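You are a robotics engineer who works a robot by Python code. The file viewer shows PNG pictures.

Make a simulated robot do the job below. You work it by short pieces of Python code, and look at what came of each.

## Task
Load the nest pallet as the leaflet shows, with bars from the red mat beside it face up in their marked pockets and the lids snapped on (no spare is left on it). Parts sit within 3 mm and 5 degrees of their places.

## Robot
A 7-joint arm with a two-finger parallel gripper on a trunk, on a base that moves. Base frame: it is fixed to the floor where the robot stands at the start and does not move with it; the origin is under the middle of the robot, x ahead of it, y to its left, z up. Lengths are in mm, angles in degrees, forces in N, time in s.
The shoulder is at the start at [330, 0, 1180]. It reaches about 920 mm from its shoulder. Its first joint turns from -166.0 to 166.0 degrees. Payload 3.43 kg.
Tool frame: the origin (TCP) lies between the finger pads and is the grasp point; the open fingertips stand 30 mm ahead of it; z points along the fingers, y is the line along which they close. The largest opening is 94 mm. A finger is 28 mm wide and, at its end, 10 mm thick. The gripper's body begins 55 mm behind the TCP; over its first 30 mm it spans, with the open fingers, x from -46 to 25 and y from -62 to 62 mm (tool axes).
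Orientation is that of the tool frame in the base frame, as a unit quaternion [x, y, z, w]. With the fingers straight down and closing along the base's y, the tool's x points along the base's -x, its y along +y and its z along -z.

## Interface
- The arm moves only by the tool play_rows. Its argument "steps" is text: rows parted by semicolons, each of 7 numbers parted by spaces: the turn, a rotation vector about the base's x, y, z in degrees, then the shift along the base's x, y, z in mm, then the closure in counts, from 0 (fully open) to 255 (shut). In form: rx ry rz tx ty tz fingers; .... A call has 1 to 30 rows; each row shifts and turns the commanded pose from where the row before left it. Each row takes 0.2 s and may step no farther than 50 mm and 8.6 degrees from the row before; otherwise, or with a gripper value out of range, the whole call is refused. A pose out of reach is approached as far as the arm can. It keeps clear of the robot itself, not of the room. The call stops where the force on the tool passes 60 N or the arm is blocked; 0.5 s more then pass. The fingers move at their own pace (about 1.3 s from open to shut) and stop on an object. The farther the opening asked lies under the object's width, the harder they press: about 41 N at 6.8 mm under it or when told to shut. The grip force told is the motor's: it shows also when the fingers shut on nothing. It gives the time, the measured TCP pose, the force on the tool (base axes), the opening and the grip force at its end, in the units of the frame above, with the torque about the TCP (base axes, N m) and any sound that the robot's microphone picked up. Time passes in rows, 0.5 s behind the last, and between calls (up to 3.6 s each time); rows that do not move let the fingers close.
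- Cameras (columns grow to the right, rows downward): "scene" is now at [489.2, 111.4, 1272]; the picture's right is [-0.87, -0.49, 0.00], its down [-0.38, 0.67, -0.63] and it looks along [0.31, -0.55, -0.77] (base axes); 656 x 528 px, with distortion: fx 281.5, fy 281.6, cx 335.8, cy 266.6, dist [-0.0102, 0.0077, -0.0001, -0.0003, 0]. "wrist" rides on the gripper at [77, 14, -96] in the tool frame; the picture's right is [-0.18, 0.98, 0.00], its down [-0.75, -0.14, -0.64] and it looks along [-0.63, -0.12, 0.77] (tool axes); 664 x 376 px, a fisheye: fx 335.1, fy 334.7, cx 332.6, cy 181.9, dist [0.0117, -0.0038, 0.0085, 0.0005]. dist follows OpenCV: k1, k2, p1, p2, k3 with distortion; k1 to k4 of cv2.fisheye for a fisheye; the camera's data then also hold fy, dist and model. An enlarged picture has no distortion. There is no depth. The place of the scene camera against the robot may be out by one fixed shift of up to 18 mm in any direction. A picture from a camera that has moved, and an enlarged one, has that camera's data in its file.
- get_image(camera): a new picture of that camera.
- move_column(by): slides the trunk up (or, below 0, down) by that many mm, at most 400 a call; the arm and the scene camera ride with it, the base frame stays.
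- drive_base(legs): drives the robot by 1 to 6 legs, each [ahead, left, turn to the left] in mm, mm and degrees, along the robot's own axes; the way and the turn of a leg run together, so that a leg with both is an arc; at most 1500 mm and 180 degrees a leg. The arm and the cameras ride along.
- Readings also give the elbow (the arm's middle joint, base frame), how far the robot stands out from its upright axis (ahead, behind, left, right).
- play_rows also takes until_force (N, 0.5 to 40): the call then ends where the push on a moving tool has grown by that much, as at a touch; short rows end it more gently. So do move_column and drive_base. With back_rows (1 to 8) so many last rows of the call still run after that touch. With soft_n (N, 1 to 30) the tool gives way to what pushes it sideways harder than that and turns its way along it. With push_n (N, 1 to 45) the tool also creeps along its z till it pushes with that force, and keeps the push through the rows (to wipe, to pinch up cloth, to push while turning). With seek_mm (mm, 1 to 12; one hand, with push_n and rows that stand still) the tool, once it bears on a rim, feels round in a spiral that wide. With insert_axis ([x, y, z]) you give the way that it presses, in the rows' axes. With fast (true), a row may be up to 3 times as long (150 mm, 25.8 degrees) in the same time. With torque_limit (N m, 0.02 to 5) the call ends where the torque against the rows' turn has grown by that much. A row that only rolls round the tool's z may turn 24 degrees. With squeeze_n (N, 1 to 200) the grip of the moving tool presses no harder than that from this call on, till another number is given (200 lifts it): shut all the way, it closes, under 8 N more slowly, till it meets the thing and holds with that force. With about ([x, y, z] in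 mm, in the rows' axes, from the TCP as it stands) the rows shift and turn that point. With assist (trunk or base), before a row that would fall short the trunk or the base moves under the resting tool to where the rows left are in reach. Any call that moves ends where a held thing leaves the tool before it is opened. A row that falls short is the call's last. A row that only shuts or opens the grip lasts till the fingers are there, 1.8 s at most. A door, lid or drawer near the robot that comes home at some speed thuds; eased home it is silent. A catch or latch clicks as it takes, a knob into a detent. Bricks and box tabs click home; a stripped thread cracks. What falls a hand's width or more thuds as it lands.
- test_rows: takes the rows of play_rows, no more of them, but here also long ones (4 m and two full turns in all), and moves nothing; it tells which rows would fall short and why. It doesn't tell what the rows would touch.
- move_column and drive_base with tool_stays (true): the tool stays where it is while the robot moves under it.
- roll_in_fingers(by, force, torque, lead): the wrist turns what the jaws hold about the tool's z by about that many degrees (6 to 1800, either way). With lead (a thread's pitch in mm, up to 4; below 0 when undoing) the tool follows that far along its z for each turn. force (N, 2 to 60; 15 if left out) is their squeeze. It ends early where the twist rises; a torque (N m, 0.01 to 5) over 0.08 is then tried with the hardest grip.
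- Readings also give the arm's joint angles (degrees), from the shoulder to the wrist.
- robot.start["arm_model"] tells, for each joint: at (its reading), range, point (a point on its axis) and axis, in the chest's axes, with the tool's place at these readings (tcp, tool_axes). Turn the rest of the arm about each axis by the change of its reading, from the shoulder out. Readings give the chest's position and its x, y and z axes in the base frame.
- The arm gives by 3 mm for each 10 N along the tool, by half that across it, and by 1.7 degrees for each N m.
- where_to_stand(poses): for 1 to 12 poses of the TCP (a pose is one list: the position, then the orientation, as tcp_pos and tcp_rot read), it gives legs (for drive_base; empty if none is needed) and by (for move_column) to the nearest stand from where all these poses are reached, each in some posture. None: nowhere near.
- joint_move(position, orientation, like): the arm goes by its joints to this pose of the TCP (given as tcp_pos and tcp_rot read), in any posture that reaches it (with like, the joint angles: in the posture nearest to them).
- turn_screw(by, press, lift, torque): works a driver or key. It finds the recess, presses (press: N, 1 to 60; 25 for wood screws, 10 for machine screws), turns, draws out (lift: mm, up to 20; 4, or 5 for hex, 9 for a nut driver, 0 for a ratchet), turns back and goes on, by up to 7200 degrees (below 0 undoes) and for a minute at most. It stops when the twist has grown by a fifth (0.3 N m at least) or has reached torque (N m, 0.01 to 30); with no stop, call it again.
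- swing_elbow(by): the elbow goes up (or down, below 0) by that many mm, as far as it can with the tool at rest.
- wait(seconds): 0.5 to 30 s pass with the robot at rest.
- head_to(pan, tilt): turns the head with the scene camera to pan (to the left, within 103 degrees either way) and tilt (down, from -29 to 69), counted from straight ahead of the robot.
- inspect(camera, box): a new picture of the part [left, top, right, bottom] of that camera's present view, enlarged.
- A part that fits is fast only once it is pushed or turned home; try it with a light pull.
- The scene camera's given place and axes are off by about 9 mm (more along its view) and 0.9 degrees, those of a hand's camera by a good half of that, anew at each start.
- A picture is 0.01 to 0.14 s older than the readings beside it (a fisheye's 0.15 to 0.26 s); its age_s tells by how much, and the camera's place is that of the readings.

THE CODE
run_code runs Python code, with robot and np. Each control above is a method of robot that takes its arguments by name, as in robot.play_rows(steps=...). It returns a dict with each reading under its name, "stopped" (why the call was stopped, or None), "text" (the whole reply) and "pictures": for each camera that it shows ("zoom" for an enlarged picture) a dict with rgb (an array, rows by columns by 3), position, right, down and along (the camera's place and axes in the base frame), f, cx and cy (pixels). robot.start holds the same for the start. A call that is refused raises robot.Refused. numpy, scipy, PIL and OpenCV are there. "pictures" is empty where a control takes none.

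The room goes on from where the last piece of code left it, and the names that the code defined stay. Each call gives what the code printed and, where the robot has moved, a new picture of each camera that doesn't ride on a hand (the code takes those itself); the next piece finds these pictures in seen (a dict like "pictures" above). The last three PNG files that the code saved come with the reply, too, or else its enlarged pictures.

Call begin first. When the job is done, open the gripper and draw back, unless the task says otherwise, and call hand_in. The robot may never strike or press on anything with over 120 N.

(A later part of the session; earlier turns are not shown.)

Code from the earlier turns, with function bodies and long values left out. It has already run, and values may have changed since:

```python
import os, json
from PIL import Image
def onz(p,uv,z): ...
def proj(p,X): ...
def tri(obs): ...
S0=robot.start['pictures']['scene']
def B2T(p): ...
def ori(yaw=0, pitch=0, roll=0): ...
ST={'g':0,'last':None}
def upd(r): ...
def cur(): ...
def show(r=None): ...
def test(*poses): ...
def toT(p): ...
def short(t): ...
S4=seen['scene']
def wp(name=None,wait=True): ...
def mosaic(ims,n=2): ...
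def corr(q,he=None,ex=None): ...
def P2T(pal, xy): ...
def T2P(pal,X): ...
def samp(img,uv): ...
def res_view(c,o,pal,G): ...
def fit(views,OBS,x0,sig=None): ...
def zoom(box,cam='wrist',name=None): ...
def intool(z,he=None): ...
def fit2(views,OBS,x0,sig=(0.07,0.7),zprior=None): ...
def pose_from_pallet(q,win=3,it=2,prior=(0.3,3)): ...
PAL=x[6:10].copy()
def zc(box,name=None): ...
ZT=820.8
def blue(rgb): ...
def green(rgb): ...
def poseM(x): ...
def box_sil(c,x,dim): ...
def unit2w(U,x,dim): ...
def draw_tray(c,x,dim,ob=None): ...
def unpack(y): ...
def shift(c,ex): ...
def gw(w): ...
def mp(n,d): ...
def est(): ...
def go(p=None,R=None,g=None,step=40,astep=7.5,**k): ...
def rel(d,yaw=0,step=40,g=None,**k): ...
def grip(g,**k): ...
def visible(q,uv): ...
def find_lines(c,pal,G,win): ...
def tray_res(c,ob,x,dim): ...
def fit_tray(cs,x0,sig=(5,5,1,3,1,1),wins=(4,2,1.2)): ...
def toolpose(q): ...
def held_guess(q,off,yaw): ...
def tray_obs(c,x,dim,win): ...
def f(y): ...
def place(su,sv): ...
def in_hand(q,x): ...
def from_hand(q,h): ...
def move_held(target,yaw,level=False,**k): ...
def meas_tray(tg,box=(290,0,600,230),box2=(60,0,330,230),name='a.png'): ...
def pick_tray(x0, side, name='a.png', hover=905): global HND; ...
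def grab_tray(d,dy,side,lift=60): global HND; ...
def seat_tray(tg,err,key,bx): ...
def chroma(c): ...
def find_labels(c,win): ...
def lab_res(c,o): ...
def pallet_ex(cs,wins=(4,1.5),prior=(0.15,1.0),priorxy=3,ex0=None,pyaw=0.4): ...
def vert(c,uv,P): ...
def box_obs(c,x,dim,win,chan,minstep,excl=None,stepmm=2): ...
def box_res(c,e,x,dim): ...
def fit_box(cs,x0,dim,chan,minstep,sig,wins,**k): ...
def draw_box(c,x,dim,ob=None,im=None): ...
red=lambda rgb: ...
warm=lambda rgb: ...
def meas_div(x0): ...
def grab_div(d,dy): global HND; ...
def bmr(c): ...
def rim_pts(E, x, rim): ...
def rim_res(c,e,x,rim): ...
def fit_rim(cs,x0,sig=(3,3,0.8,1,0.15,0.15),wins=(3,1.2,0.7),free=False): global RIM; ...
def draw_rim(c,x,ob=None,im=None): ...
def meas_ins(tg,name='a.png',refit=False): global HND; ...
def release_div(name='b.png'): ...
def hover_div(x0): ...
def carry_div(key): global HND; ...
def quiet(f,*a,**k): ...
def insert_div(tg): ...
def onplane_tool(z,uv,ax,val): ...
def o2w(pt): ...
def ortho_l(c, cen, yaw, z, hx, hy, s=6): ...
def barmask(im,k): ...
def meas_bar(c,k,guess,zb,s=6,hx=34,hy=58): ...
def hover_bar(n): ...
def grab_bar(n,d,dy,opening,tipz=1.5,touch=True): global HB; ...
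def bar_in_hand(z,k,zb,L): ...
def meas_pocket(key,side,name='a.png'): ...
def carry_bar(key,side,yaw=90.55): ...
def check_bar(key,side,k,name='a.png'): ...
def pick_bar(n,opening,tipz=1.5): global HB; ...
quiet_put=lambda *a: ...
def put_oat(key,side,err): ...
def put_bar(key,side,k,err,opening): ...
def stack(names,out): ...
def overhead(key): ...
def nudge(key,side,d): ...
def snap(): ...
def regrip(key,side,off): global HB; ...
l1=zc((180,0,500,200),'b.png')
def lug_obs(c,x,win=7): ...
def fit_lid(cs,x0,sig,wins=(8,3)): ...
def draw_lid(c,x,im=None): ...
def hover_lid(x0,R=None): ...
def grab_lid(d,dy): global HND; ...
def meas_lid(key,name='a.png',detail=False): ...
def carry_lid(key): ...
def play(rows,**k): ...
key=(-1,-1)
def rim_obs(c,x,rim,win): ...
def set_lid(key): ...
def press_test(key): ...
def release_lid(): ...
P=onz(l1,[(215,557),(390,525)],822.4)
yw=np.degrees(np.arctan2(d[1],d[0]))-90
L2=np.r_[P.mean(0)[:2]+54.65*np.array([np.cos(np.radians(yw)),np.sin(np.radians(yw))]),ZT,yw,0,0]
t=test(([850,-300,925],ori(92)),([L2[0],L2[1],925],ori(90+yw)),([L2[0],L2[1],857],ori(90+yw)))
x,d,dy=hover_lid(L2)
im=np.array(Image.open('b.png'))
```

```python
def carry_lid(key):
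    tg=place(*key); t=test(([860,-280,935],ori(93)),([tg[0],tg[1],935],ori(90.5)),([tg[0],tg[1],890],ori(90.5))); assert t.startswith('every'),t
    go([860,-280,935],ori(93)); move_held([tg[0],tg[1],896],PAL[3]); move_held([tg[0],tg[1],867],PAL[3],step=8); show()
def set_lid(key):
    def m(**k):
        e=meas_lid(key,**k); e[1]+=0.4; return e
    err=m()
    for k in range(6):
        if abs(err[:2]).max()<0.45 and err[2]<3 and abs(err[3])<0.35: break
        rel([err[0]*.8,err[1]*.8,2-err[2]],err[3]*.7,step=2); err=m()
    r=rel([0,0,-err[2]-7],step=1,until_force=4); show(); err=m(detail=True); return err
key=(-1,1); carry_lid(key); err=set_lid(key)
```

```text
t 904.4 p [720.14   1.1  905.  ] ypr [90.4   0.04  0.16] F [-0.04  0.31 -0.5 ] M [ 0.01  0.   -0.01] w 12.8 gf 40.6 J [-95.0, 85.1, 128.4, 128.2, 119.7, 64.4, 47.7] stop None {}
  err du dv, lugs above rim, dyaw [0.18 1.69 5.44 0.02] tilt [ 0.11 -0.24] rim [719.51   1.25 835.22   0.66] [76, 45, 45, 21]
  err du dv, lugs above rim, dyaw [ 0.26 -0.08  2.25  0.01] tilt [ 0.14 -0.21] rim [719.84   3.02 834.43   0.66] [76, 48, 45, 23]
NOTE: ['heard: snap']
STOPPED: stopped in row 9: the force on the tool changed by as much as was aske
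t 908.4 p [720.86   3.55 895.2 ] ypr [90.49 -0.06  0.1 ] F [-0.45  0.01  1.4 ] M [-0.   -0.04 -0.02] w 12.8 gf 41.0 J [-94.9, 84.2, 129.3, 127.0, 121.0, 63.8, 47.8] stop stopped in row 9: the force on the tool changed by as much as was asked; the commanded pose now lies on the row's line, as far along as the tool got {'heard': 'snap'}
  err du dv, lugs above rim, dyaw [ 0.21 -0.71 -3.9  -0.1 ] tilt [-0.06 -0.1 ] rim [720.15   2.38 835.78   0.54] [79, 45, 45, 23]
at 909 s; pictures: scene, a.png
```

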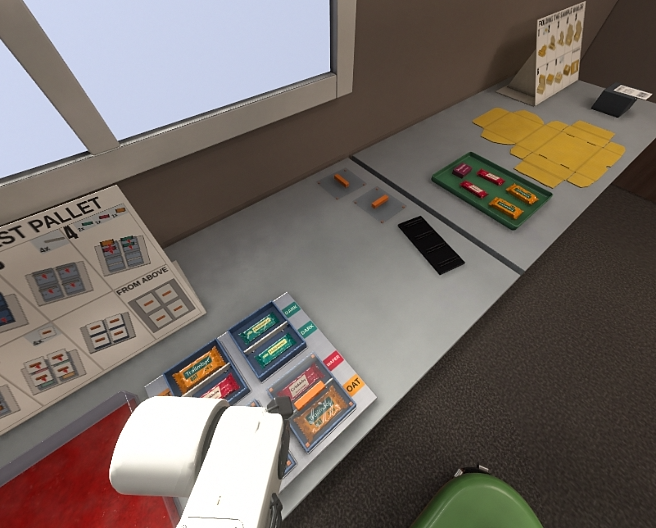

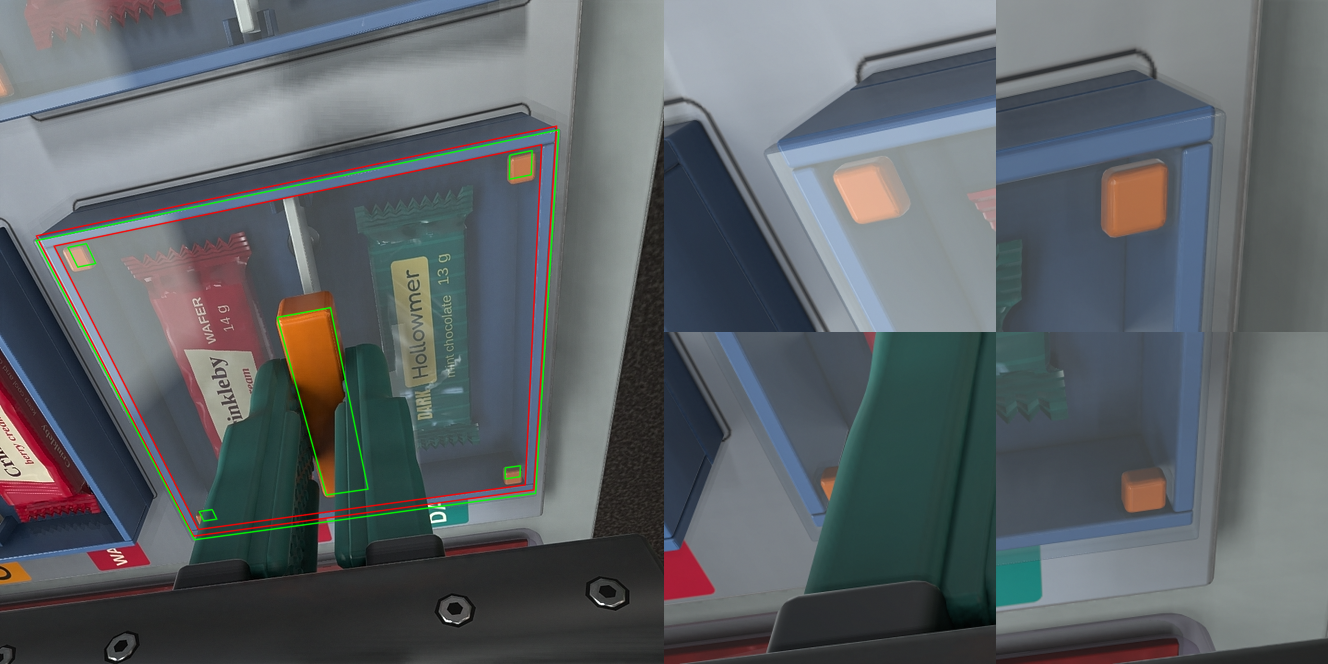

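```python
fz=press_test(key); assert fz<-2
release_lid(); go([800,-100,950],ori(80)); go([900,-400,970],ori(20,10)); show(); print(B2T(ST['last']['elbow']))
r=upd(robot.drive_base(legs=[[115,-150,0]],tool_stays=True)); show(); print(r['robot x, y, heading'],B2T(r['chest position']),B2T(r['elbow']))
t=test(([1030,-590,970],ori(0,5))); print(t); assert t.startswith('every')
go([1030,-590,970],ori(0,5),g=0); q=wp('a.png'); l4=zc((160,20,500,230),'b.png'); show()
```

```text
STOPPED: stopped in row 8: the force on the tool changed by as much as was aske
t 911.1 p [720.95   3.59 895.2 ] ypr [90.49 -0.06  0.1 ] F [-0.1  -0.49 -0.3 ] M [-0.    0.01  0.  ] w 12.8 gf 40.6 J [-94.8, 84.3, 129.3, 127.0, 120.9, 63.8, 47.8] stop stopped in row 8: the force on the tool changed by as much as was asked; the commanded pose now lies on the row's line, as far along as the tool got {}
  after press
  err du dv, lugs above rim, dyaw [ 0.22 -0.72 -3.9  -0.11] tilt [-0.06 -0.1 ] rim [720.22   2.5  835.78   0.52] [80, 46, 45, 23]
  mean [-0.24, 0.02, 0.92]
  pull mean F [-0.18, -0.03, -2.79]
t 915.0 p [720.49   2.7  897.6 ] ypr [90.49 -0.12  0.19] F [-0.05 -0.13 -2.9 ] M [ 0.    0.04 -0.02] w 12.8 gf 40.9 J [-94.9, 84.5, 129.2, 127.3, 120.6, 63.8, 47.7] stop None {}
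  err du dv, lugs above rim, dyaw [ 0.22 -0.74 -3.97 -0.09] tilt [-0.04  0.  ] rim [719.21   2.12 836.88   0.48] [79, 47, 45, 22]
STOPPED: stopped in row 6: the force on the tool changed by as much as was aske
t 917.2 p [720.4    2.66 894.4 ] ypr [90.49 -0.06  0.1 ] F [-0.8   0.06  1.4 ] M [-0.01  0.02 -0.02] w 12.8 gf 40.6 J [-94.8, 84.3, 129.4, 127.1, 121.0, 63.7, 47.7] stop stopped in row 6: the force on the tool changed by as much as was asked; the commanded pose now lies on the row's line, as far along as the tool got {}
  err du dv, lugs above rim, dyaw [ 0.17 -0.71 -3.9  -0.13] tilt [ 0.07 -0.02] rim [720.61   0.88 835.56   0.42] [79, 45, 45, 24]
t 919.6 p [720.38   1.77 925.8 ] ypr [90.59  0.34 -0.32] F [0.98 0.02 0.5 ] M [ 0.02 -0.02  0.02] w 29.8 gf 0.0 J [-95.8, 87.6, 126.7, 130.4, 117.7, 64.3, 47.7] stop None {}
t 923.2 p [ 900.06 -398.78  970.3 ] ypr [19.99  9.88 -0.01] F [ 0.15  0.85 -0.8 ] M [-0.01 -0.02  0.03] w 29.8 gf 0.2 J [-31.1, 80.1, 104.6, 107.8, 94.3, 78.0, 82.5] stop None {}
[ 775.37  -89.8  1251.5 ]
t 927.5 p [ 897.56 -400.3   970.  ] ypr [19.87  9.99 -0.02] F [-0.19 -0.31  0.3 ] M [0.02 0.02 0.02] w 29.8 gf 0.1 J [-59.7, 84.3, 114.7, 134.6, 101.8, 75.7, 83.7] stop None {}
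[33.8, -452.9, -25.6] [ 557.55 -396.92 1323.1 ] [ 770.67 -100.88 1268.8 ]
every row is in reach
t 929.6 p [1030.67 -589.93  969.1 ] ypr [-0.16  4.84  0.08] F [ 0.56  0.93 -0.2 ] M [ 0.02 -0.01 -0.01] w 93.6 gf 0.1 J [-23.3, 81.6, 105.6, 103.3, 97.2, 77.7, 98.5] stop None {}
at 930 s; pictures: scene, a.png, b.png
```

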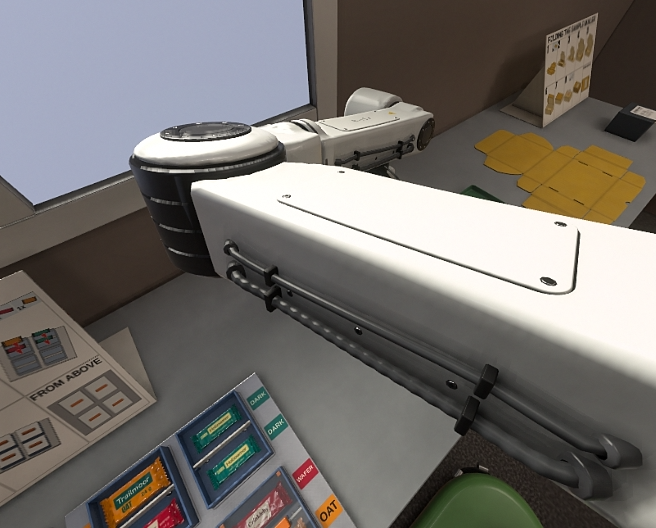

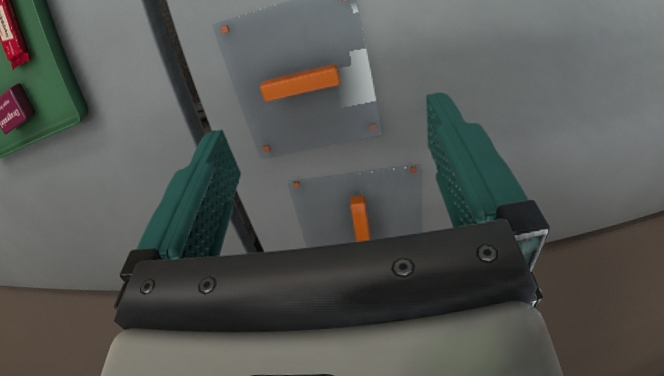

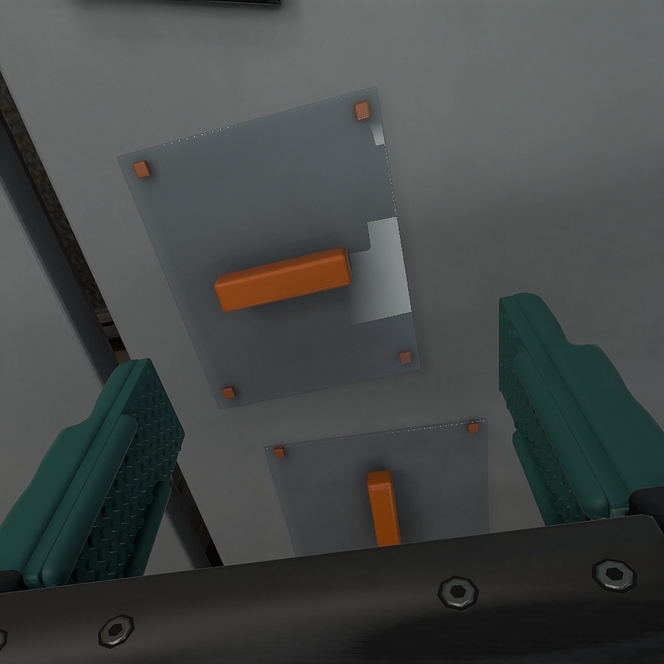

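```python
lug=onz(l4,[(362,110),(141,169),(228,392),(405,357)],822.4); d=(lug[0]+lug[3]-lug[1]-lug[2]); L3=np.r_[lug.mean(0)[:2],ZT,np.degrees(np.arctan2(d[1],d[0]))-90,0,0]; print(L3)
P=onz(l4,[(279,453),(473,428)],822.4); d=P[1]-P[0]; yw=np.degrees(np.arctan2(d[1],d[0]))-90
L4=np.r_[P.mean(0)[:2]+47.3*np.array([np.cos(np.radians(yw)),np.sin(np.radians(yw))]),ZT,yw-90,0,0]; print(L4,np.linalg.norm(d))
t=test(([L3[0],L3[1],930],ori(90+L3[3])),([L3[0],L3[1],857],ori(90+L3[3]))); assert t.startswith('every'),t
go([L3[0],L3[1],930],ori(90+L3[3])); x,d,dy=hover_lid(L3); print(d,dy); assert abs(d[:2]).max()<6
grab_lid(d,dy); os.remove('c.png'); print(B2T(ST['last']['elbow']))
r=upd(robot.swing_elbow(by=1170-B2T(ST['last']['elbow'])[2])); show()
def carry_lid(key):
    tg=place(*key); t=test(([930,-300,935],ori(93)),([tg[0],tg[1],935],ori(90.5)),([tg[0],tg[1],890],ori(90.5))); assert t.startswith('every'),t
    go([930,-300,935],ori(93)); move_held([tg[0],tg[1],896],PAL[3]); move_held([tg[0],tg[1],867],PAL[3],step=8); show()
key=(1,1); carry_lid(key); err=set_lid(key)
```

```text
[1030.08 -614.09  820.8     2.19    0.      0.  ]
[1178.46 -588.53  820.8   -91.26    0.      0.  ] 109.66413013747731
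t 934.0 p [1031.7  -614.02  905.7 ] ypr [92.24 -0.28  0.22] F [0.54 0.03 0.8 ] M [-0.01  0.03  0.01] w 93.6 gf 0.0 J [-20.6, 70.6, 105.7, 98.4, 111.8, 78.5, 4.9] stop None {}
lid [1029.65 -612.74  821.37    2.25   -0.07   -0.02] lugs [[0, 1, 2, 3]] res [-0.   -0.01  0.02 -0.02 -0.02 -0.01 -0.    0.03]
[ -0.35   0.45 -47.49] 0.04866320177535499
t 937.8 p [1030.53 -614.35  857.4 ] ypr [92.24 -0.28  0.22] F [-0.07  0.85  1.6 ] M [ 0.02 -0.05  0.01] w 25.8 gf 0.1 J [-19.0, 67.1, 108.7, 92.8, 114.6, 74.3, 6.6] stop None {}
t 938.6 p [1030.4  -614.31  857.4 ] ypr [92.24 -0.13  0.19] F [-0.58 -0.17  1.5 ] M [-0.03 -0.07  0.  ] w 12.8 gf 40.7 J [-19.3, 66.4, 108.0, 92.9, 115.2, 75.0, 6.9] stop None {}
t 942.4 p [1031.45 -613.48  914.9 ] ypr [92.24 -0.28  0.22] F [-0.17  0.36 -0.7 ] M [-0.01 -0.02  0.03] w 12.8 gf 41.1 J [-21.0, 71.1, 104.7, 99.5, 111.2, 79.7, 4.6] stop None {}
mean F [0.09, 0.17, -0.57]
lid [1030.28 -612.26  879.05    2.26    0.12    0.02] lugs [[0, 2, 3]] res [ 0.03  0.   -0.02 -0.04 -0.01  0.04]
in hand [-0.07  0.09 36.93] [-90.06   0.13 179.73] guess z 37.058221789297704
[ 894.14 -308.93 1193.5 ]
t 943.2 p [1031.13 -613.74  914.8 ] ypr [92.24 -0.28  0.22] F [ 0.73  0.57 -0.1 ] M [-0.04  0.02  0.01] w 12.8 gf 41.8 J [-21.5, 68.1, 102.1, 99.3, 113.5, 82.7, 5.9] stop None {}
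t 949.5 p [869.96   1.94 903.1 ] ypr [90.91 -0.13 -0.22] F [-0.1  -0.49  0.1 ] M [ 0.03 -0.02  0.01] w 12.8 gf 41.5 J [-93.8, 84.9, 120.3, 102.8, 103.2, 61.8, 75.3] stop None {}
  err du dv, lugs above rim, dyaw [-0.51  1.12  5.24 -0.27] tilt [-0.36 -0.2 ] rim [868.08   3.56 834.43   0.53] [76, 27, 45, 19]
  err du dv, lugs above rim, dyaw [-0.22  0.46  2.01  0.3 ] tilt [-0.33 -0.17] rim [868.45   3.11 834.9    0.66] [76, 27, 45, 20]
  err du dv, lugs above rim, dyaw [-0.67 -0.34  2.38  0.28] tilt [-0.27 -0.18] rim [867.87   3.51 835.29   0.67] [78, 26, 45, 17]
  err du dv, lugs above rim, dyaw [ 0.02 -1.14  1.86 -0.22] tilt [-0.26 -0.23] rim [868.47   3.87 834.34   0.65] [77, 28, 45, 18]
  err du dv, lugs above rim, dyaw [ 0.74  0.06  1.38 -0.16] tilt [-0.4  -0.14] rim [868.72   3.53 834.38   0.75] [75, 29, 45, 20]
  err du dv, lugs above rim, dyaw [ 0.18 -0.58  2.32 -0.2 ] tilt [-0.35 -0.19] rim [868.73   3.06 834.36   0.7 ] [76, 29, 45, 18]
NOTE: ['heard: snap']
STOPPED: stopped in row 9: the force on the tool changed by as much as was aske
t 957.9 p [868.94   4.34 894.7 ] ypr [90.75 -0.1  -0.06] F [ 0.58 -0.06 -0.9 ] M [0.04 0.08 0.  ] w 12.8 gf 40.7 J [-93.7, 83.2, 120.4, 101.3, 104.3, 62.0, 76.0] stop stopped in row 9: the force on the tool changed by as much as was asked; the commanded pose now lies on the row's line, as far along as the tool got {'heard': 'snap'}
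  err du dv, lugs above rim, dyaw [ 0.18 -0.66 -3.85 -0.04] tilt [-0.4  -0.36] rim [867.76   4.58 835.11   0.42] [79, 51, 45, 22]
at 958 s; pictures: scene, b.png, a.png
```

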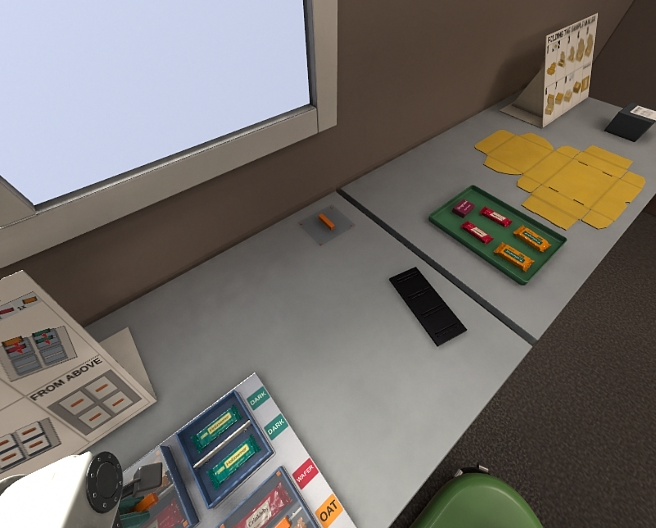

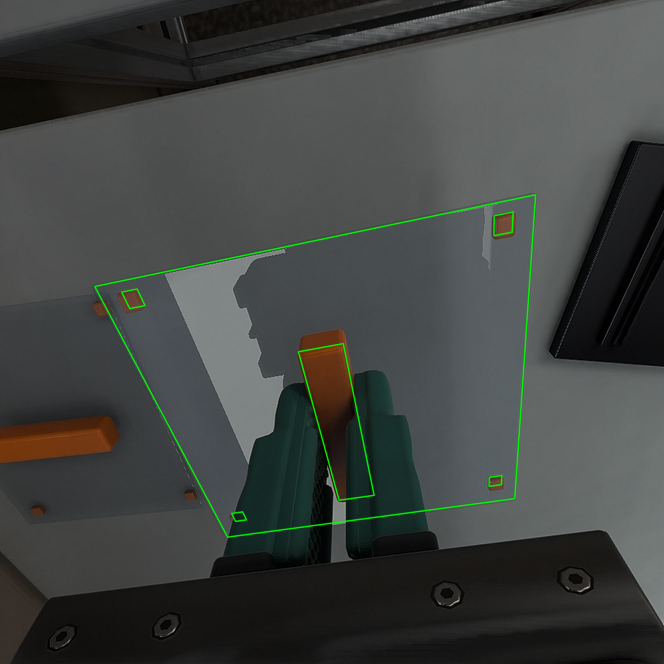

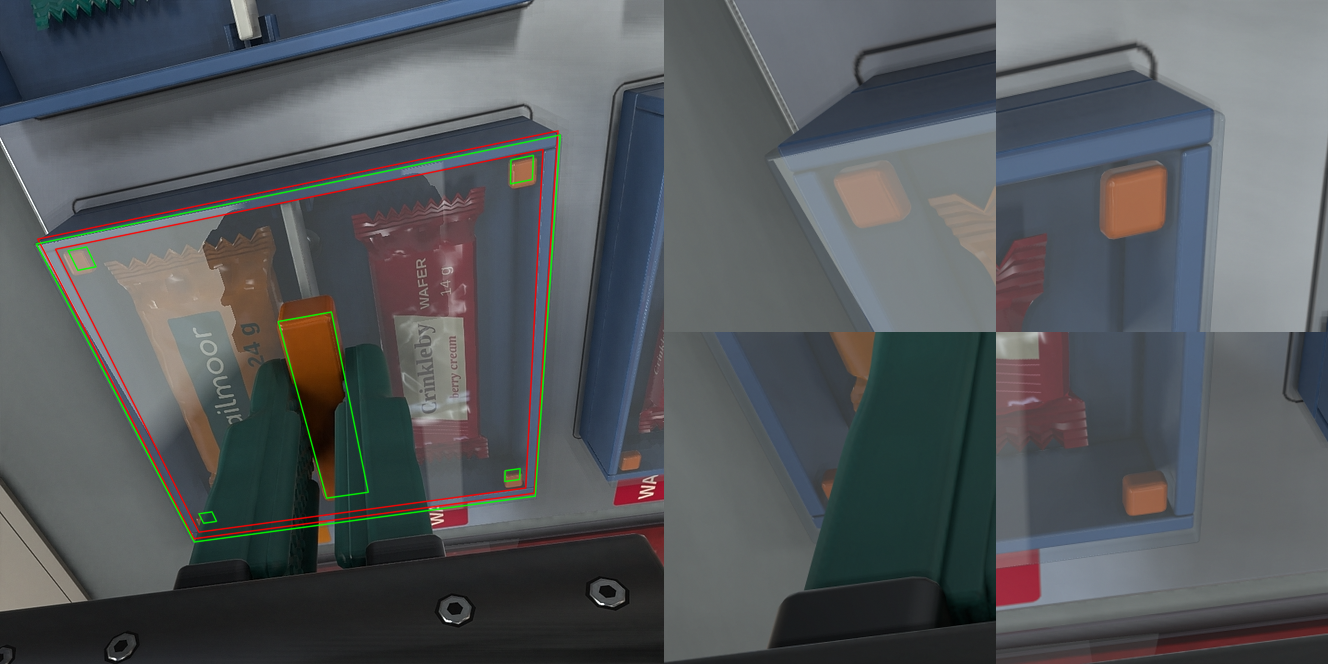

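```python
S5=seen['scene']
fz=press_test(key); assert fz<-2
release_lid()
X,e=tri([(S0,(412,105)),(S4,(412,173)),(S5,(326,220))]); print('handle by scene',B2T(X),e)
X,e=tri([(S0,(431,28)),(S4,(434,95)),(S5,(337,125))]); print('frame corner',B2T(X),e)
X,e=tri([(S0,(418,34)),(S4,(422,100)),(S5,(319,132))]); print('frame joint',B2T(X),e)
a=Image.fromarray(S0['rgb'][0:130,360:490]).resize((390,390)); b=Image.fromarray(S4['rgb'][60:190,360:490]).resize((390,390)); c_=Image.fromarray(S5['rgb'][100:230,260:390]).resize((390,390))
Image.fromarray(np.concatenate([np.array(i) for i in (a,b,c_)],1)).save('a.png')
```

```text
STOPPED: stopped in row 8: the force on the tool changed by as much as was aske
t 960.6 p [868.8    4.38 894.8 ] ypr [90.33 -0.04 -0.16] F [ 0.2  -1.12  2.4 ] M [0.11 0.16 0.01] w 12.8 gf 41.0 J [-93.7, 83.3, 120.4, 101.2, 104.1, 61.8, 76.5] stop stopped in row 8: the force on the tool changed by as much as was asked; the commanded pose now lies on the row's line, as far along as the tool got {}
  after press
  err du dv, lugs above rim, dyaw [ 0.11 -0.69 -3.91 -0.01] tilt [-0.34 -0.25] rim [867.76   4.5  834.9    0.4 ] [80, 56, 45, 21]
  mean [-0.16, -1.07, 1.68]
  pull mean F [-0.18, 0.04, -2.71]
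t 964.6 p [868.36   4.84 895.2 ] ypr [90.33  0.15 -0.45] F [ 0.17 -0.58 -1.9 ] M [0.01 0.   0.02] w 12.8 gf 41.1 J [-94.0, 83.4, 120.2, 101.4, 103.8, 61.7, 76.9] stop None {}
  err du dv, lugs above rim, dyaw [ 0.21 -0.75 -3.85 -0.04] tilt [-0.58 -0.59] rim [869.15   3.66 835.85   0.34] [80, 49, 45, 20]
STOPPED: stopped in row 8: the force on the tool changed by as much as was aske
t 967.1 p [869.16   4.33 893.9 ] ypr [90.33 -0.04 -0.16] F [-0.57 -1.6   1.3 ] M [0.14 0.14 0.03] w 12.8 gf 40.9 J [-93.7, 83.3, 120.5, 101.3, 104.1, 61.7, 76.5] stop stopped in row 8: the force on the tool changed by as much as was asked; the commanded pose now lies on the row's line, as far along as the tool got {}
  err du dv, lugs above rim, dyaw [ 0.11 -0.69 -3.93 -0.01] tilt [-0.39 -0.21] rim [868.63   4.04 834.59   0.36] [80, 56, 45, 21]
t 969.4 p [869.25   4.37 923.1 ] ypr [90.33 -0.04 -0.16] F [-0.24 -0.89  1.2 ] M [ 0.03 -0.02 -0.03] w 29.9 gf 0.1 J [-94.6, 86.3, 118.6, 104.3, 101.8, 63.3, 76.0] stop None {}
handle by scene [1190.88 -608.87  821.69] [4.776664049230345, 3.7445578206161323, 3.3421441704576944]
frame corner [1257.88 -706.54 1032.9 ] [6.03771807684474, 8.548280643811845, 6.967566279683629]
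frame joint [1273.13 -664.96 1021.75] [3.751723826964421, 6.651120732370839, 9.71296446933997]
at 969 s; pictures: scene, a.png
```

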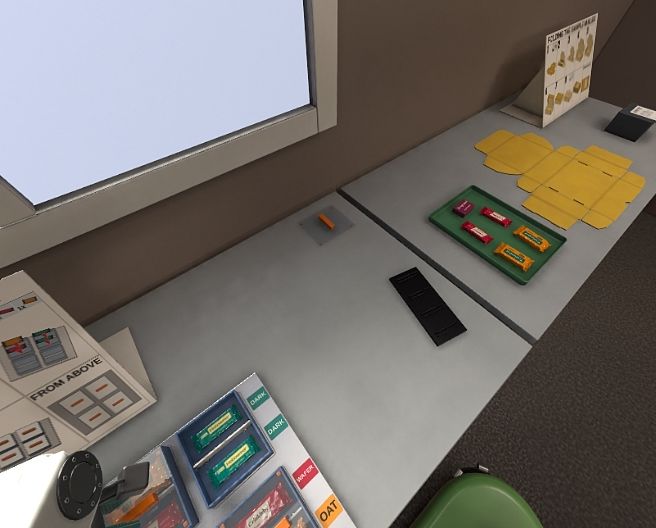

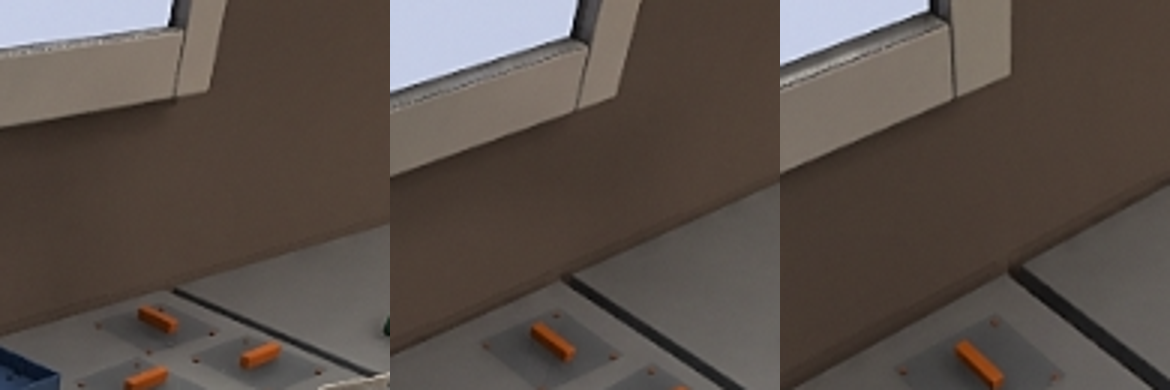

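```python
def ahead():
    r=ST['last']; b=B2T([*r['robot x, y, heading'][:2],0]); return b[0]+r['stands out'][0]
t=test(([930,-200,945],ori(70)),([1100,-588,930],ori(-1.3)),([1178,-588,905],ori(-1.3,-8)),([1178,-588,859],ori(-1.3,-8))); print(t); assert t.startswith('every')
go([930,-200,945],ori(70)); go([1100,-588,930],ori(-1.3),g=0); show(); print(ahead())
go([1130,-588,915],ori(-1.3,-8)); show(); print(ahead(),B2T(ST['last']['elbow']))
```

```text
every row is in reach
t 973.6 p [1100.47 -589.12  928.6 ] ypr [-1.78  0.31 -0.19] F [0.98 0.02 0.2 ] M [-0.02 -0.02  0.02] w 94.0 gf 0.1 J [-17.8, 78.7, 107.6, 87.0, 100.8, 72.2, 109.0] stop None {}
1145.6687742770434
t 974.4 p [1130.5  -588.25  915.9 ] ypr [-1.13 -8.29 -0.17] F [-0.4   0.37 -0.5 ] M [-0.01 -0.04  0.  ] w 94.0 gf 0.1 J [-17.7, 77.4, 109.7, 85.5, 110.2, 67.2, 105.8] stop None {}
1165.7116677903837 [ 909.27 -324.   1231.6 ]
at 974 s; pictures: scene
```

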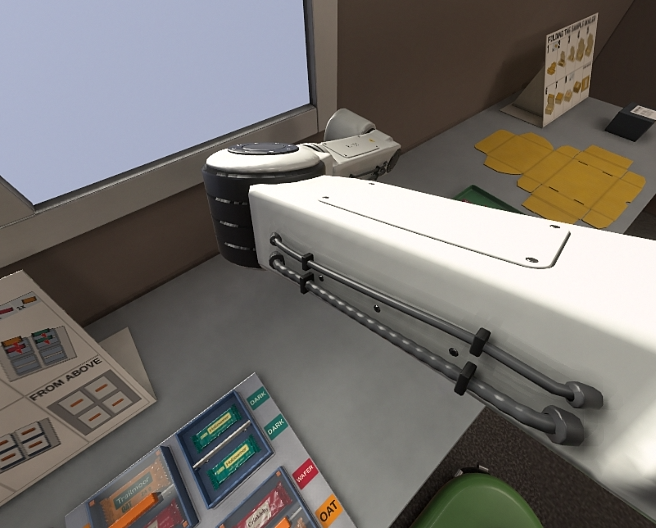

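```python
t=test(([1140,-588,905],ori(-1.3)),([1178,-588,905],ori(-1.3)),([1178,-588,857],ori(-1.3))); assert t.startswith('every'),t
go([1140,-588,905],ori(-1.3)); r=go([1177,-588.5,905],ori(-1.3),step=8,until_force=5); assert not r['stopped']; print(ahead())
x,d,dy=hover_lid(L4); print(d,dy,ahead()); assert abs(d[:2]).max()<6
grab_lid(d,dy); os.remove('c.png')
p,R=est(); go([1060,-540,930],R); go([1000,-450,935],ori(90)); print(B2T(ST['last']['elbow']))
r=upd(robot.swing_elbow(by=1170-B2T(ST['last']['elbow'])[2])); show()
key=(1,-1); carry_lid(key); err=set_lid(key)
```

```text
1223.7116677903837
t 978.5 p [1178.22 -588.73  905.  ] ypr [-0.84 -0.44 -0.37] F [-0.59 -0.39 -0.9 ] M [-0.03  0.01  0.01] w 94.0 gf 0.1 J [-6.7, 75.7, 104.4, 58.6, 95.4, 70.0, 126.0] stop None {}
lid [1180.24 -588.57  821.23  -91.23   -0.14   -0.09] lugs [[0, 1, 2, 3]] res [-0.04 -0.07  0.18  0.02 -0.02 -0.04 -0.12  0.11]
[  0.95  -0.36 -46.98] -0.35903320930364657 1225.7116677903837
t 982.4 p [1179.93 -588.36  858.2 ] ypr [-1.31 -0.33  0.08] F [ 0.15 -1.26  0.6 ] M [-0.    0.03  0.01] w 25.6 gf 0.0 J [-1.8, 71.3, 104.9, 48.3, 95.3, 66.5, 131.1] stop None {}
t 983.3 p [1177.9  -588.99  858.3 ] ypr [-1.31 -0.33  0.08] F [-0.26  0.32 -0.1 ] M [ 0.04  0.02 -0.02] w 13.1 gf 41.1 J [-1.8, 71.3, 104.9, 48.3, 95.2, 66.5, 131.1] stop None {}
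t 987.0 p [1179.4  -590.05  914.3 ] ypr [-1.31 -0.33  0.08] F [-0.23 -0.22  0.8 ] M [-0.01 -0.02 -0.02] w 13.1 gf 41.1 J [-6.8, 76.9, 104.5, 59.7, 94.9, 70.8, 125.8] stop None {}
mean F [0.2, -0.04, -0.68]
lid [1180.33 -590.04  879.59  -91.25   -0.2    -0.  ] lugs [[0, 2, 3]] res [ 0.05  0.01 -0.02 -0.09 -0.04  0.09]
in hand [ 0.18 -0.12 37.92] [-90.11   0.23 179.51] guess z 37.33187812925212
[ 818.74 -163.41 1196.7 ]
t 992.0 p [1000.4  -450.65  935.1 ] ypr [90.08 -0.06  0.1 ] F [-0.13  0.27  0.  ] M [ 0.02 -0.05  0.06] w 13.1 gf 41.1 J [-48.6, 68.2, 106.1, 117.2, 116.6, 86.7, 17.1] stop None {}
t 996.6 p [ 871.19 -126.99  904.8 ] ypr [90.24  0.47 -0.11] F [-0.39  0.59 -1.1 ] M [ 0.01  0.   -0.01] w 13.1 gf 41.2 J [-94.9, 78.0, 119.9, 121.0, 116.6, 71.5, 55.9] stop None {}
  err du dv, lugs above rim, dyaw [ 0.14 -0.11  5.08  0.29] tilt [-0.45 -0.92] rim [ 870.24 -128.62  835.74    0.78] [78, 11, 45, 26]
  err du dv, lugs above rim, dyaw [-0.05 -0.54  1.93  0.27] tilt [-0.5  -0.94] rim [ 870.36 -128.26  835.28    0.73] [77, 12, 45, 26]
NOTE: ['heard: snap']
STOPPED: stopped in row 9: the force on the tool changed by as much as was aske
t 1000.7 p [ 870.46 -127.34  896.3 ] ypr [90.4  -0.1  -0.06] F [-0.33 -0.71 -1.2 ] M [ 0.05  0.02 -0.05] w 13.1 gf 40.8 J [-94.4, 77.4, 120.9, 120.1, 117.8, 71.1, 55.6] stop stopped in row 9: the force on the tool changed by as much as was asked; the commanded pose now lies on the row's line, as far along as the tool got {'heard': 'snap'}
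  err du dv, lugs above rim, dyaw [-0.08 -0.54 -3.64  0.3 ] tilt [-0.21 -0.52] rim [ 870.42 -127.13  834.93    0.78] [79, 35, 45, 30]
at 1001 s; pictures: scene, b.png, a.png
```

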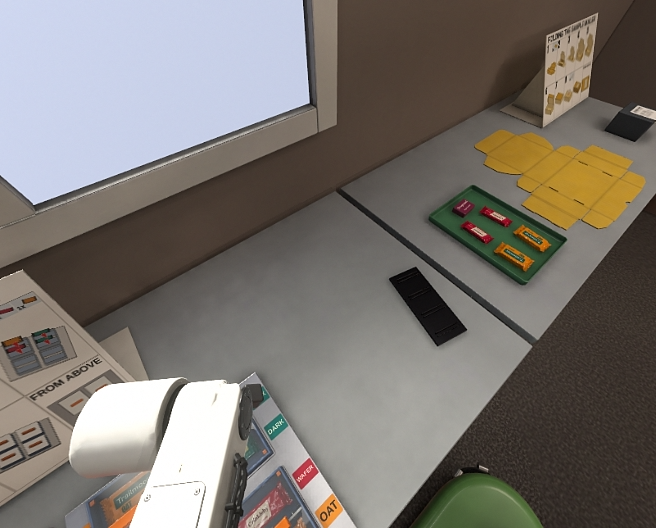

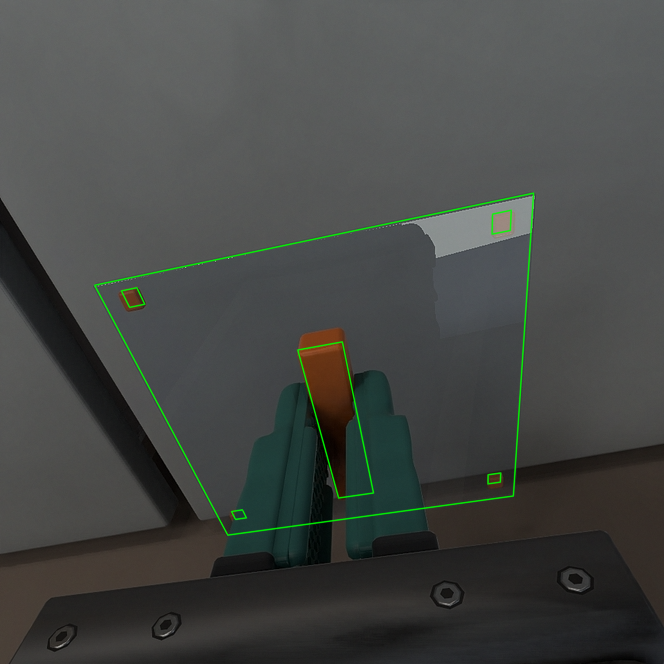

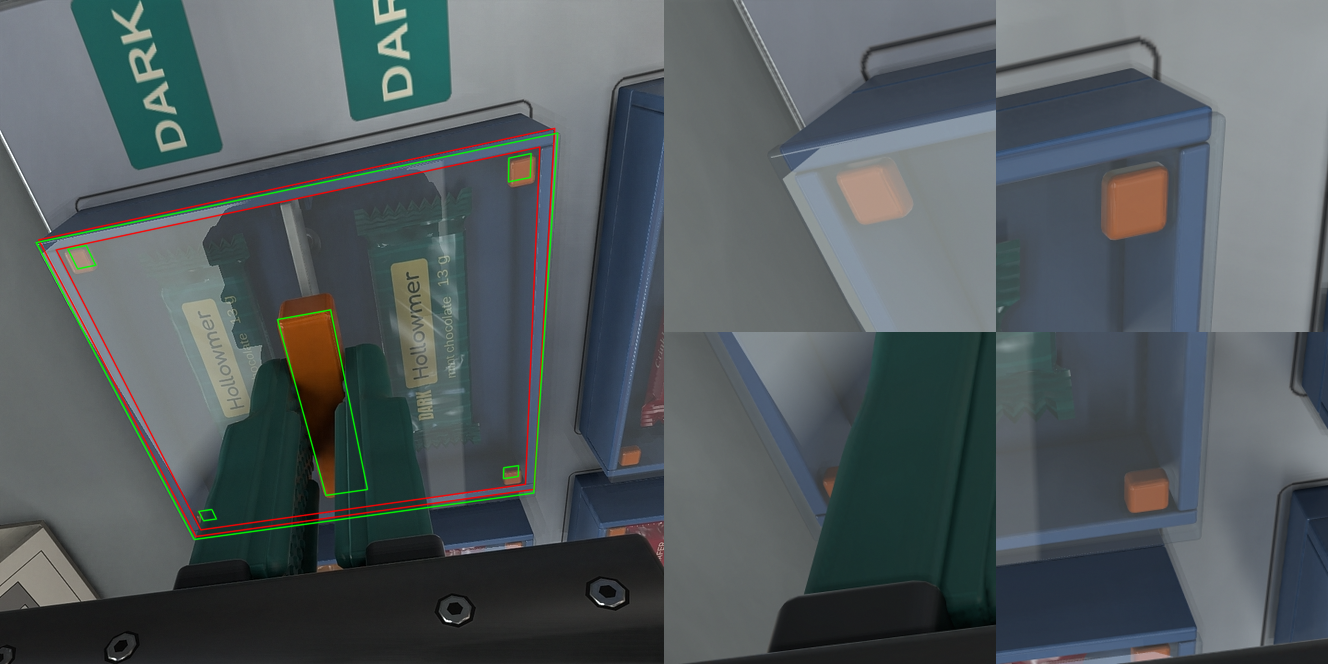

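```python
fz=press_test(key); assert fz<-2
release_lid(); go([900,-200,980],ori(45,10)); go([950,-380,985],ori(0,20),g=0); show()
r=upd(robot.drive_base(legs=[[-160,300,0]])); show(); print(B2T(r['chest position']),B2T(r['elbow']))
r=upd(robot.swing_elbow(by=1190-B2T(ST['last']['elbow'])[2])); show()
```

```text
STOPPED: stopped in row 8: the force on the tool changed by as much as was aske
t 1003.7 p [ 870.37 -127.6   896.1 ] ypr [90.33 -0.35 -0.09] F [ 0.7  -0.55  1.1 ] M [ 0.17  0.19 -0.02] w 13.1 gf 41.1 J [-94.4, 77.4, 121.1, 120.2, 118.1, 71.0, 55.4] stop stopped in row 8: the force on the tool changed by as much as was asked; the commanded pose now lies on the row's line, as far along as the tool got {}
  after press
  err du dv, lugs above rim, dyaw [-0.09 -0.46 -3.77  0.31] tilt [-0.37 -0.15] rim [ 869.75 -127.94  835.21    0.6 ] [80, 35, 45, 29]
  mean [0.47, 1.08, 0.63]
  pull mean F [-0.3, 0.07, -2.53]
t 1007.7 p [ 870.04 -128.09  897.  ] ypr [90.33 -0.01 -0.41] F [ 0.18 -0.14 -3.2 ] M [-0.03  0.03 -0.05] w 13.1 gf 41.3 J [-94.7, 77.6, 120.9, 120.5, 118.0, 70.8, 55.5] stop None {}
  err du dv, lugs above rim, dyaw [-0.01 -0.47 -3.62  0.24] tilt [-0.6  -0.49] rim [ 869.58 -128.06  836.65    0.73] [79, 30, 45, 29]
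STOPPED: stopped in row 8: the force on the tool changed by as much as was aske
t 1010.2 p [ 871.16 -128.34  893.9 ] ypr [90.24 -0.33 -0.34] F [-1.24 -1.59  0.9 ] M [ 0.09  0.18 -0.04] w 13.1 gf 40.9 J [-94.4, 77.5, 121.1, 120.2, 118.2, 70.9, 55.3] stop stopped in row 8: the force on the tool changed by as much as was asked; the commanded pose now lies on the row's line, as far along as the tool got {}
  err du dv, lugs above rim, dyaw [-0.16 -0.43 -3.69  0.3 ] tilt [-0.33 -0.31] rim [ 870.82 -127.49  834.69    0.7 ] [80, 37, 45, 29]
t 1012.6 p [ 870.93 -128.78  926.2 ] ypr [90.33  0.16 -0.04] F [ 0.53 -0.41  0.  ] M [-0.    0.01 -0.02] w 30.1 gf 0.1 J [-94.9, 80.5, 118.3, 123.2, 114.4, 72.3, 55.0] stop None {}
t 1016.2 p [ 949.89 -380.88  984.  ] ypr [-0.22 20.04 -0.19] F [0.1  0.49 0.4 ] M [-0.01  0.   -0.01] w 94.0 gf 0.0 J [-53.7, 81.8, 104.9, 118.0, 86.1, 89.0, 115.1] stop None {}
t 1019.1 p [791.88 -76.31 984.1 ] ypr [-0.22 19.93 -0.16] F [-0.21  0.45  0.5 ] M [ 0.01 -0.02  0.01] w 94.0 gf 0.0 J [-53.9, 81.7, 105.0, 118.0, 86.2, 88.9, 115.2] stop None {}
[ 399.95  -93.7  1321.4 ] [ 644.32  176.87 1258.7 ]
t 1020.0 p [792.33 -76.32 984.3 ] ypr [-0.22 19.93 -0.16] F [ 0.08 -0.4  -0.8 ] M [-0.   -0.01  0.03] w 94.0 gf 0.2 J [-56.3, 70.2, 96.9, 118.0, 92.6, 101.9, 115.1] stop None {}
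at 1020 s; pictures: scene, a.png
```

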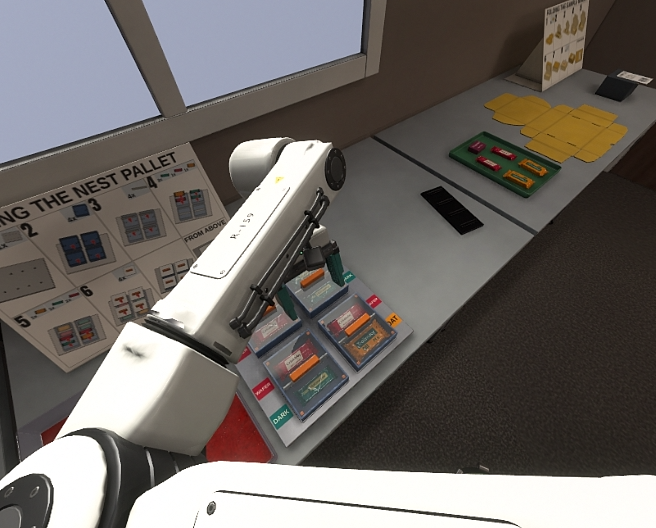

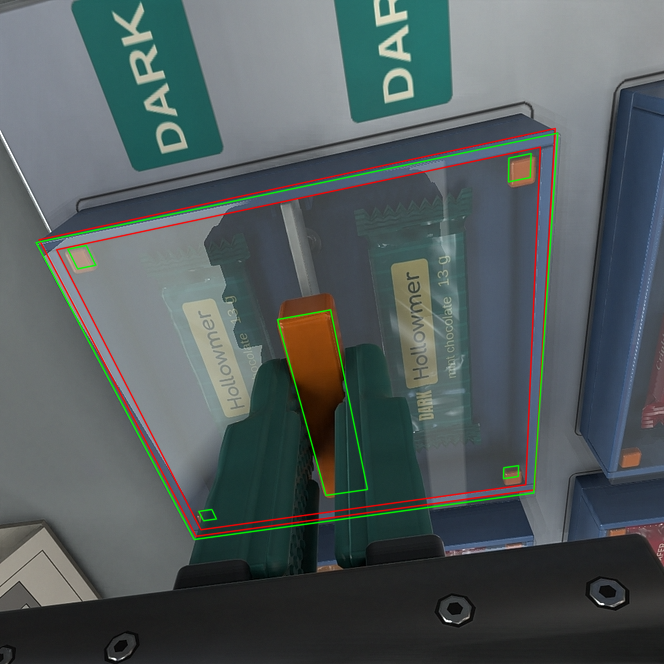

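```python
FIN={}
for key in ((-1,-1),(-1,1),(1,1),(1,-1)):
    tg=place(*key); P=[tg[0]+38,tg[1]-15,975]; t=test((P,ori(0,22))); assert t.startswith('every'),t
    go(P,ori(0,22),g=0); q=wp(); z=zc((205,0,445,150)); zw=zc((100,0,560,200))
    ex=quiet(pallet_ex,[corr(q),z,zw]); zs=shift(z,ex)
    x,obs=quiet(fit_rim,[zs],np.r_[tg[:2],tg[2]+1,PAL[3],0,0])
    xl,ob=quiet(fit_lid,[zs],np.r_[tg[:2],857.5,PAL[3],0,0],(3,3,3,2,0.3,0.3),wins=(3,2))
    print(key,'tray - place',x[:3]-tg,round(x[3]-PAL[3],2),'| lid - place',xl[:2]-tg[:2],round(xl[2],1),round(xl[3]-PAL[3],2),len(ob[0]))
    FIN[key]=ortho_l(zs,x,x[3],x[2]+17,72,64,4)
Image.fromarray(mosaic([FIN[1,1],FIN[1,-1],FIN[-1,1],FIN[-1,-1]])).save('a.png')
```

```text
(-1, -1) tray - place [ 1.   -0.17  2.6 ] 0.14 | lid - place [ 0.93 -0.14] 858.5 0.19 3
(-1, 1) tray - place [ 0.36 -0.23  2.85] -0.03 | lid - place [ 0.3  -0.27] 858.8 -0.0 3
(1, 1) tray - place [-0.07  0.66  2.85] -0.19 | lid - place [-0.2   0.66] 858.7 -0.15 3
(1, -1) tray - place [0.93 0.56 2.72] 0.14 | lid - place [0.8  0.54] 858.5 -0.19 3
at 1027 s; pictures: scene, a.png
```

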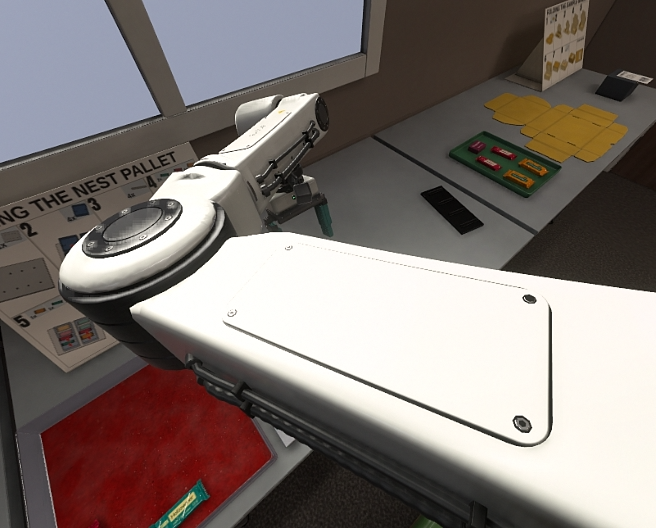

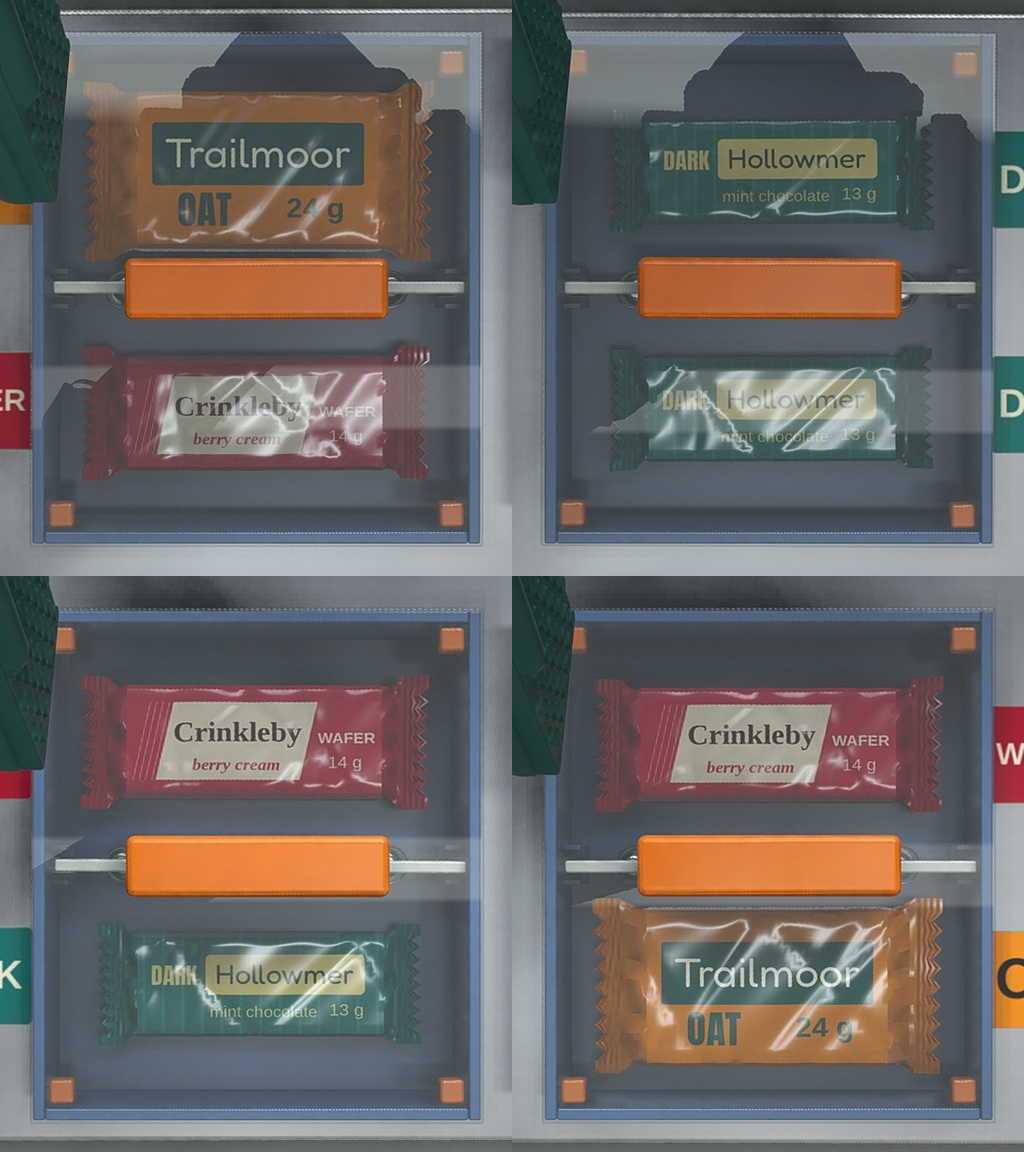

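```python
t=test(([800,-350,1080],ori(0)),([620,-600,1110],ori(0))); print(t); assert t.startswith('every')
go([800,-350,1080],ori(0),g=0); go([620,-600,1110],ori(0)); show()
robot.head_to(pan=-12,tilt=55); upd(robot.wait(seconds=2))
p=toT(robot.get_image(camera='scene')['pictures']['scene']); uv=proj(p,[[640,450,830],[640,-250,830],[970,450,830],[970,-250,830]])
b=[max(0,uv[:,0].min()),max(0,uv[:,1].min()-15),min(655,uv[:,0].max()),min(527,uv[:,1].max()+10)]; zoom(b,'scene','a.png')
```

```text
every row is in reach
t 1030.6 p [ 621.   -600.26 1109.6 ] ypr [-0.03  0.15 -0.39] F [ 0.09 -0.18  0.1 ] M [-0.03 -0.    0.03] w 94.0 gf 0.1 J [22.4, 86.9, 87.9, 102.7, 92.6, 92.4, 54.7] stop None {}
at 1034 s; pictures: scene, a.png
```

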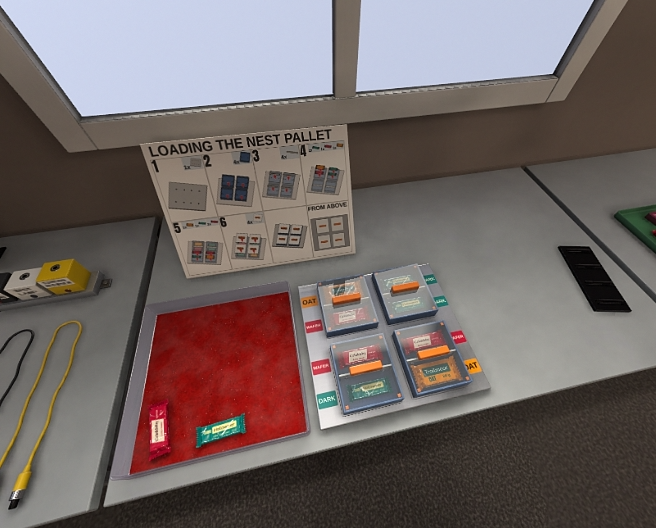

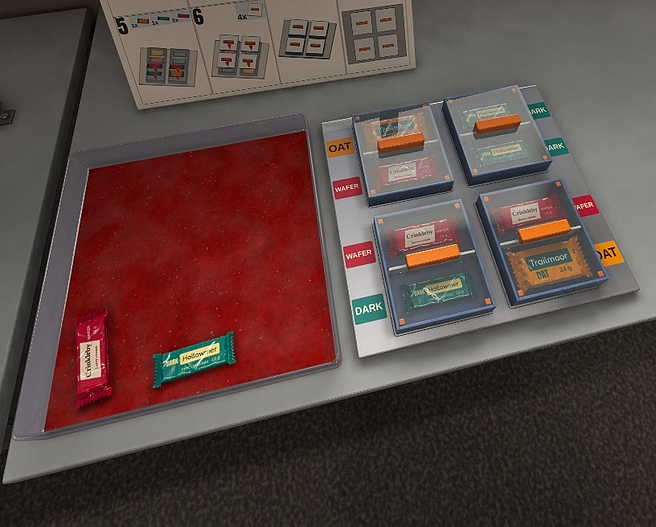

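Request:
hand_in()

```text
Handed in.
```

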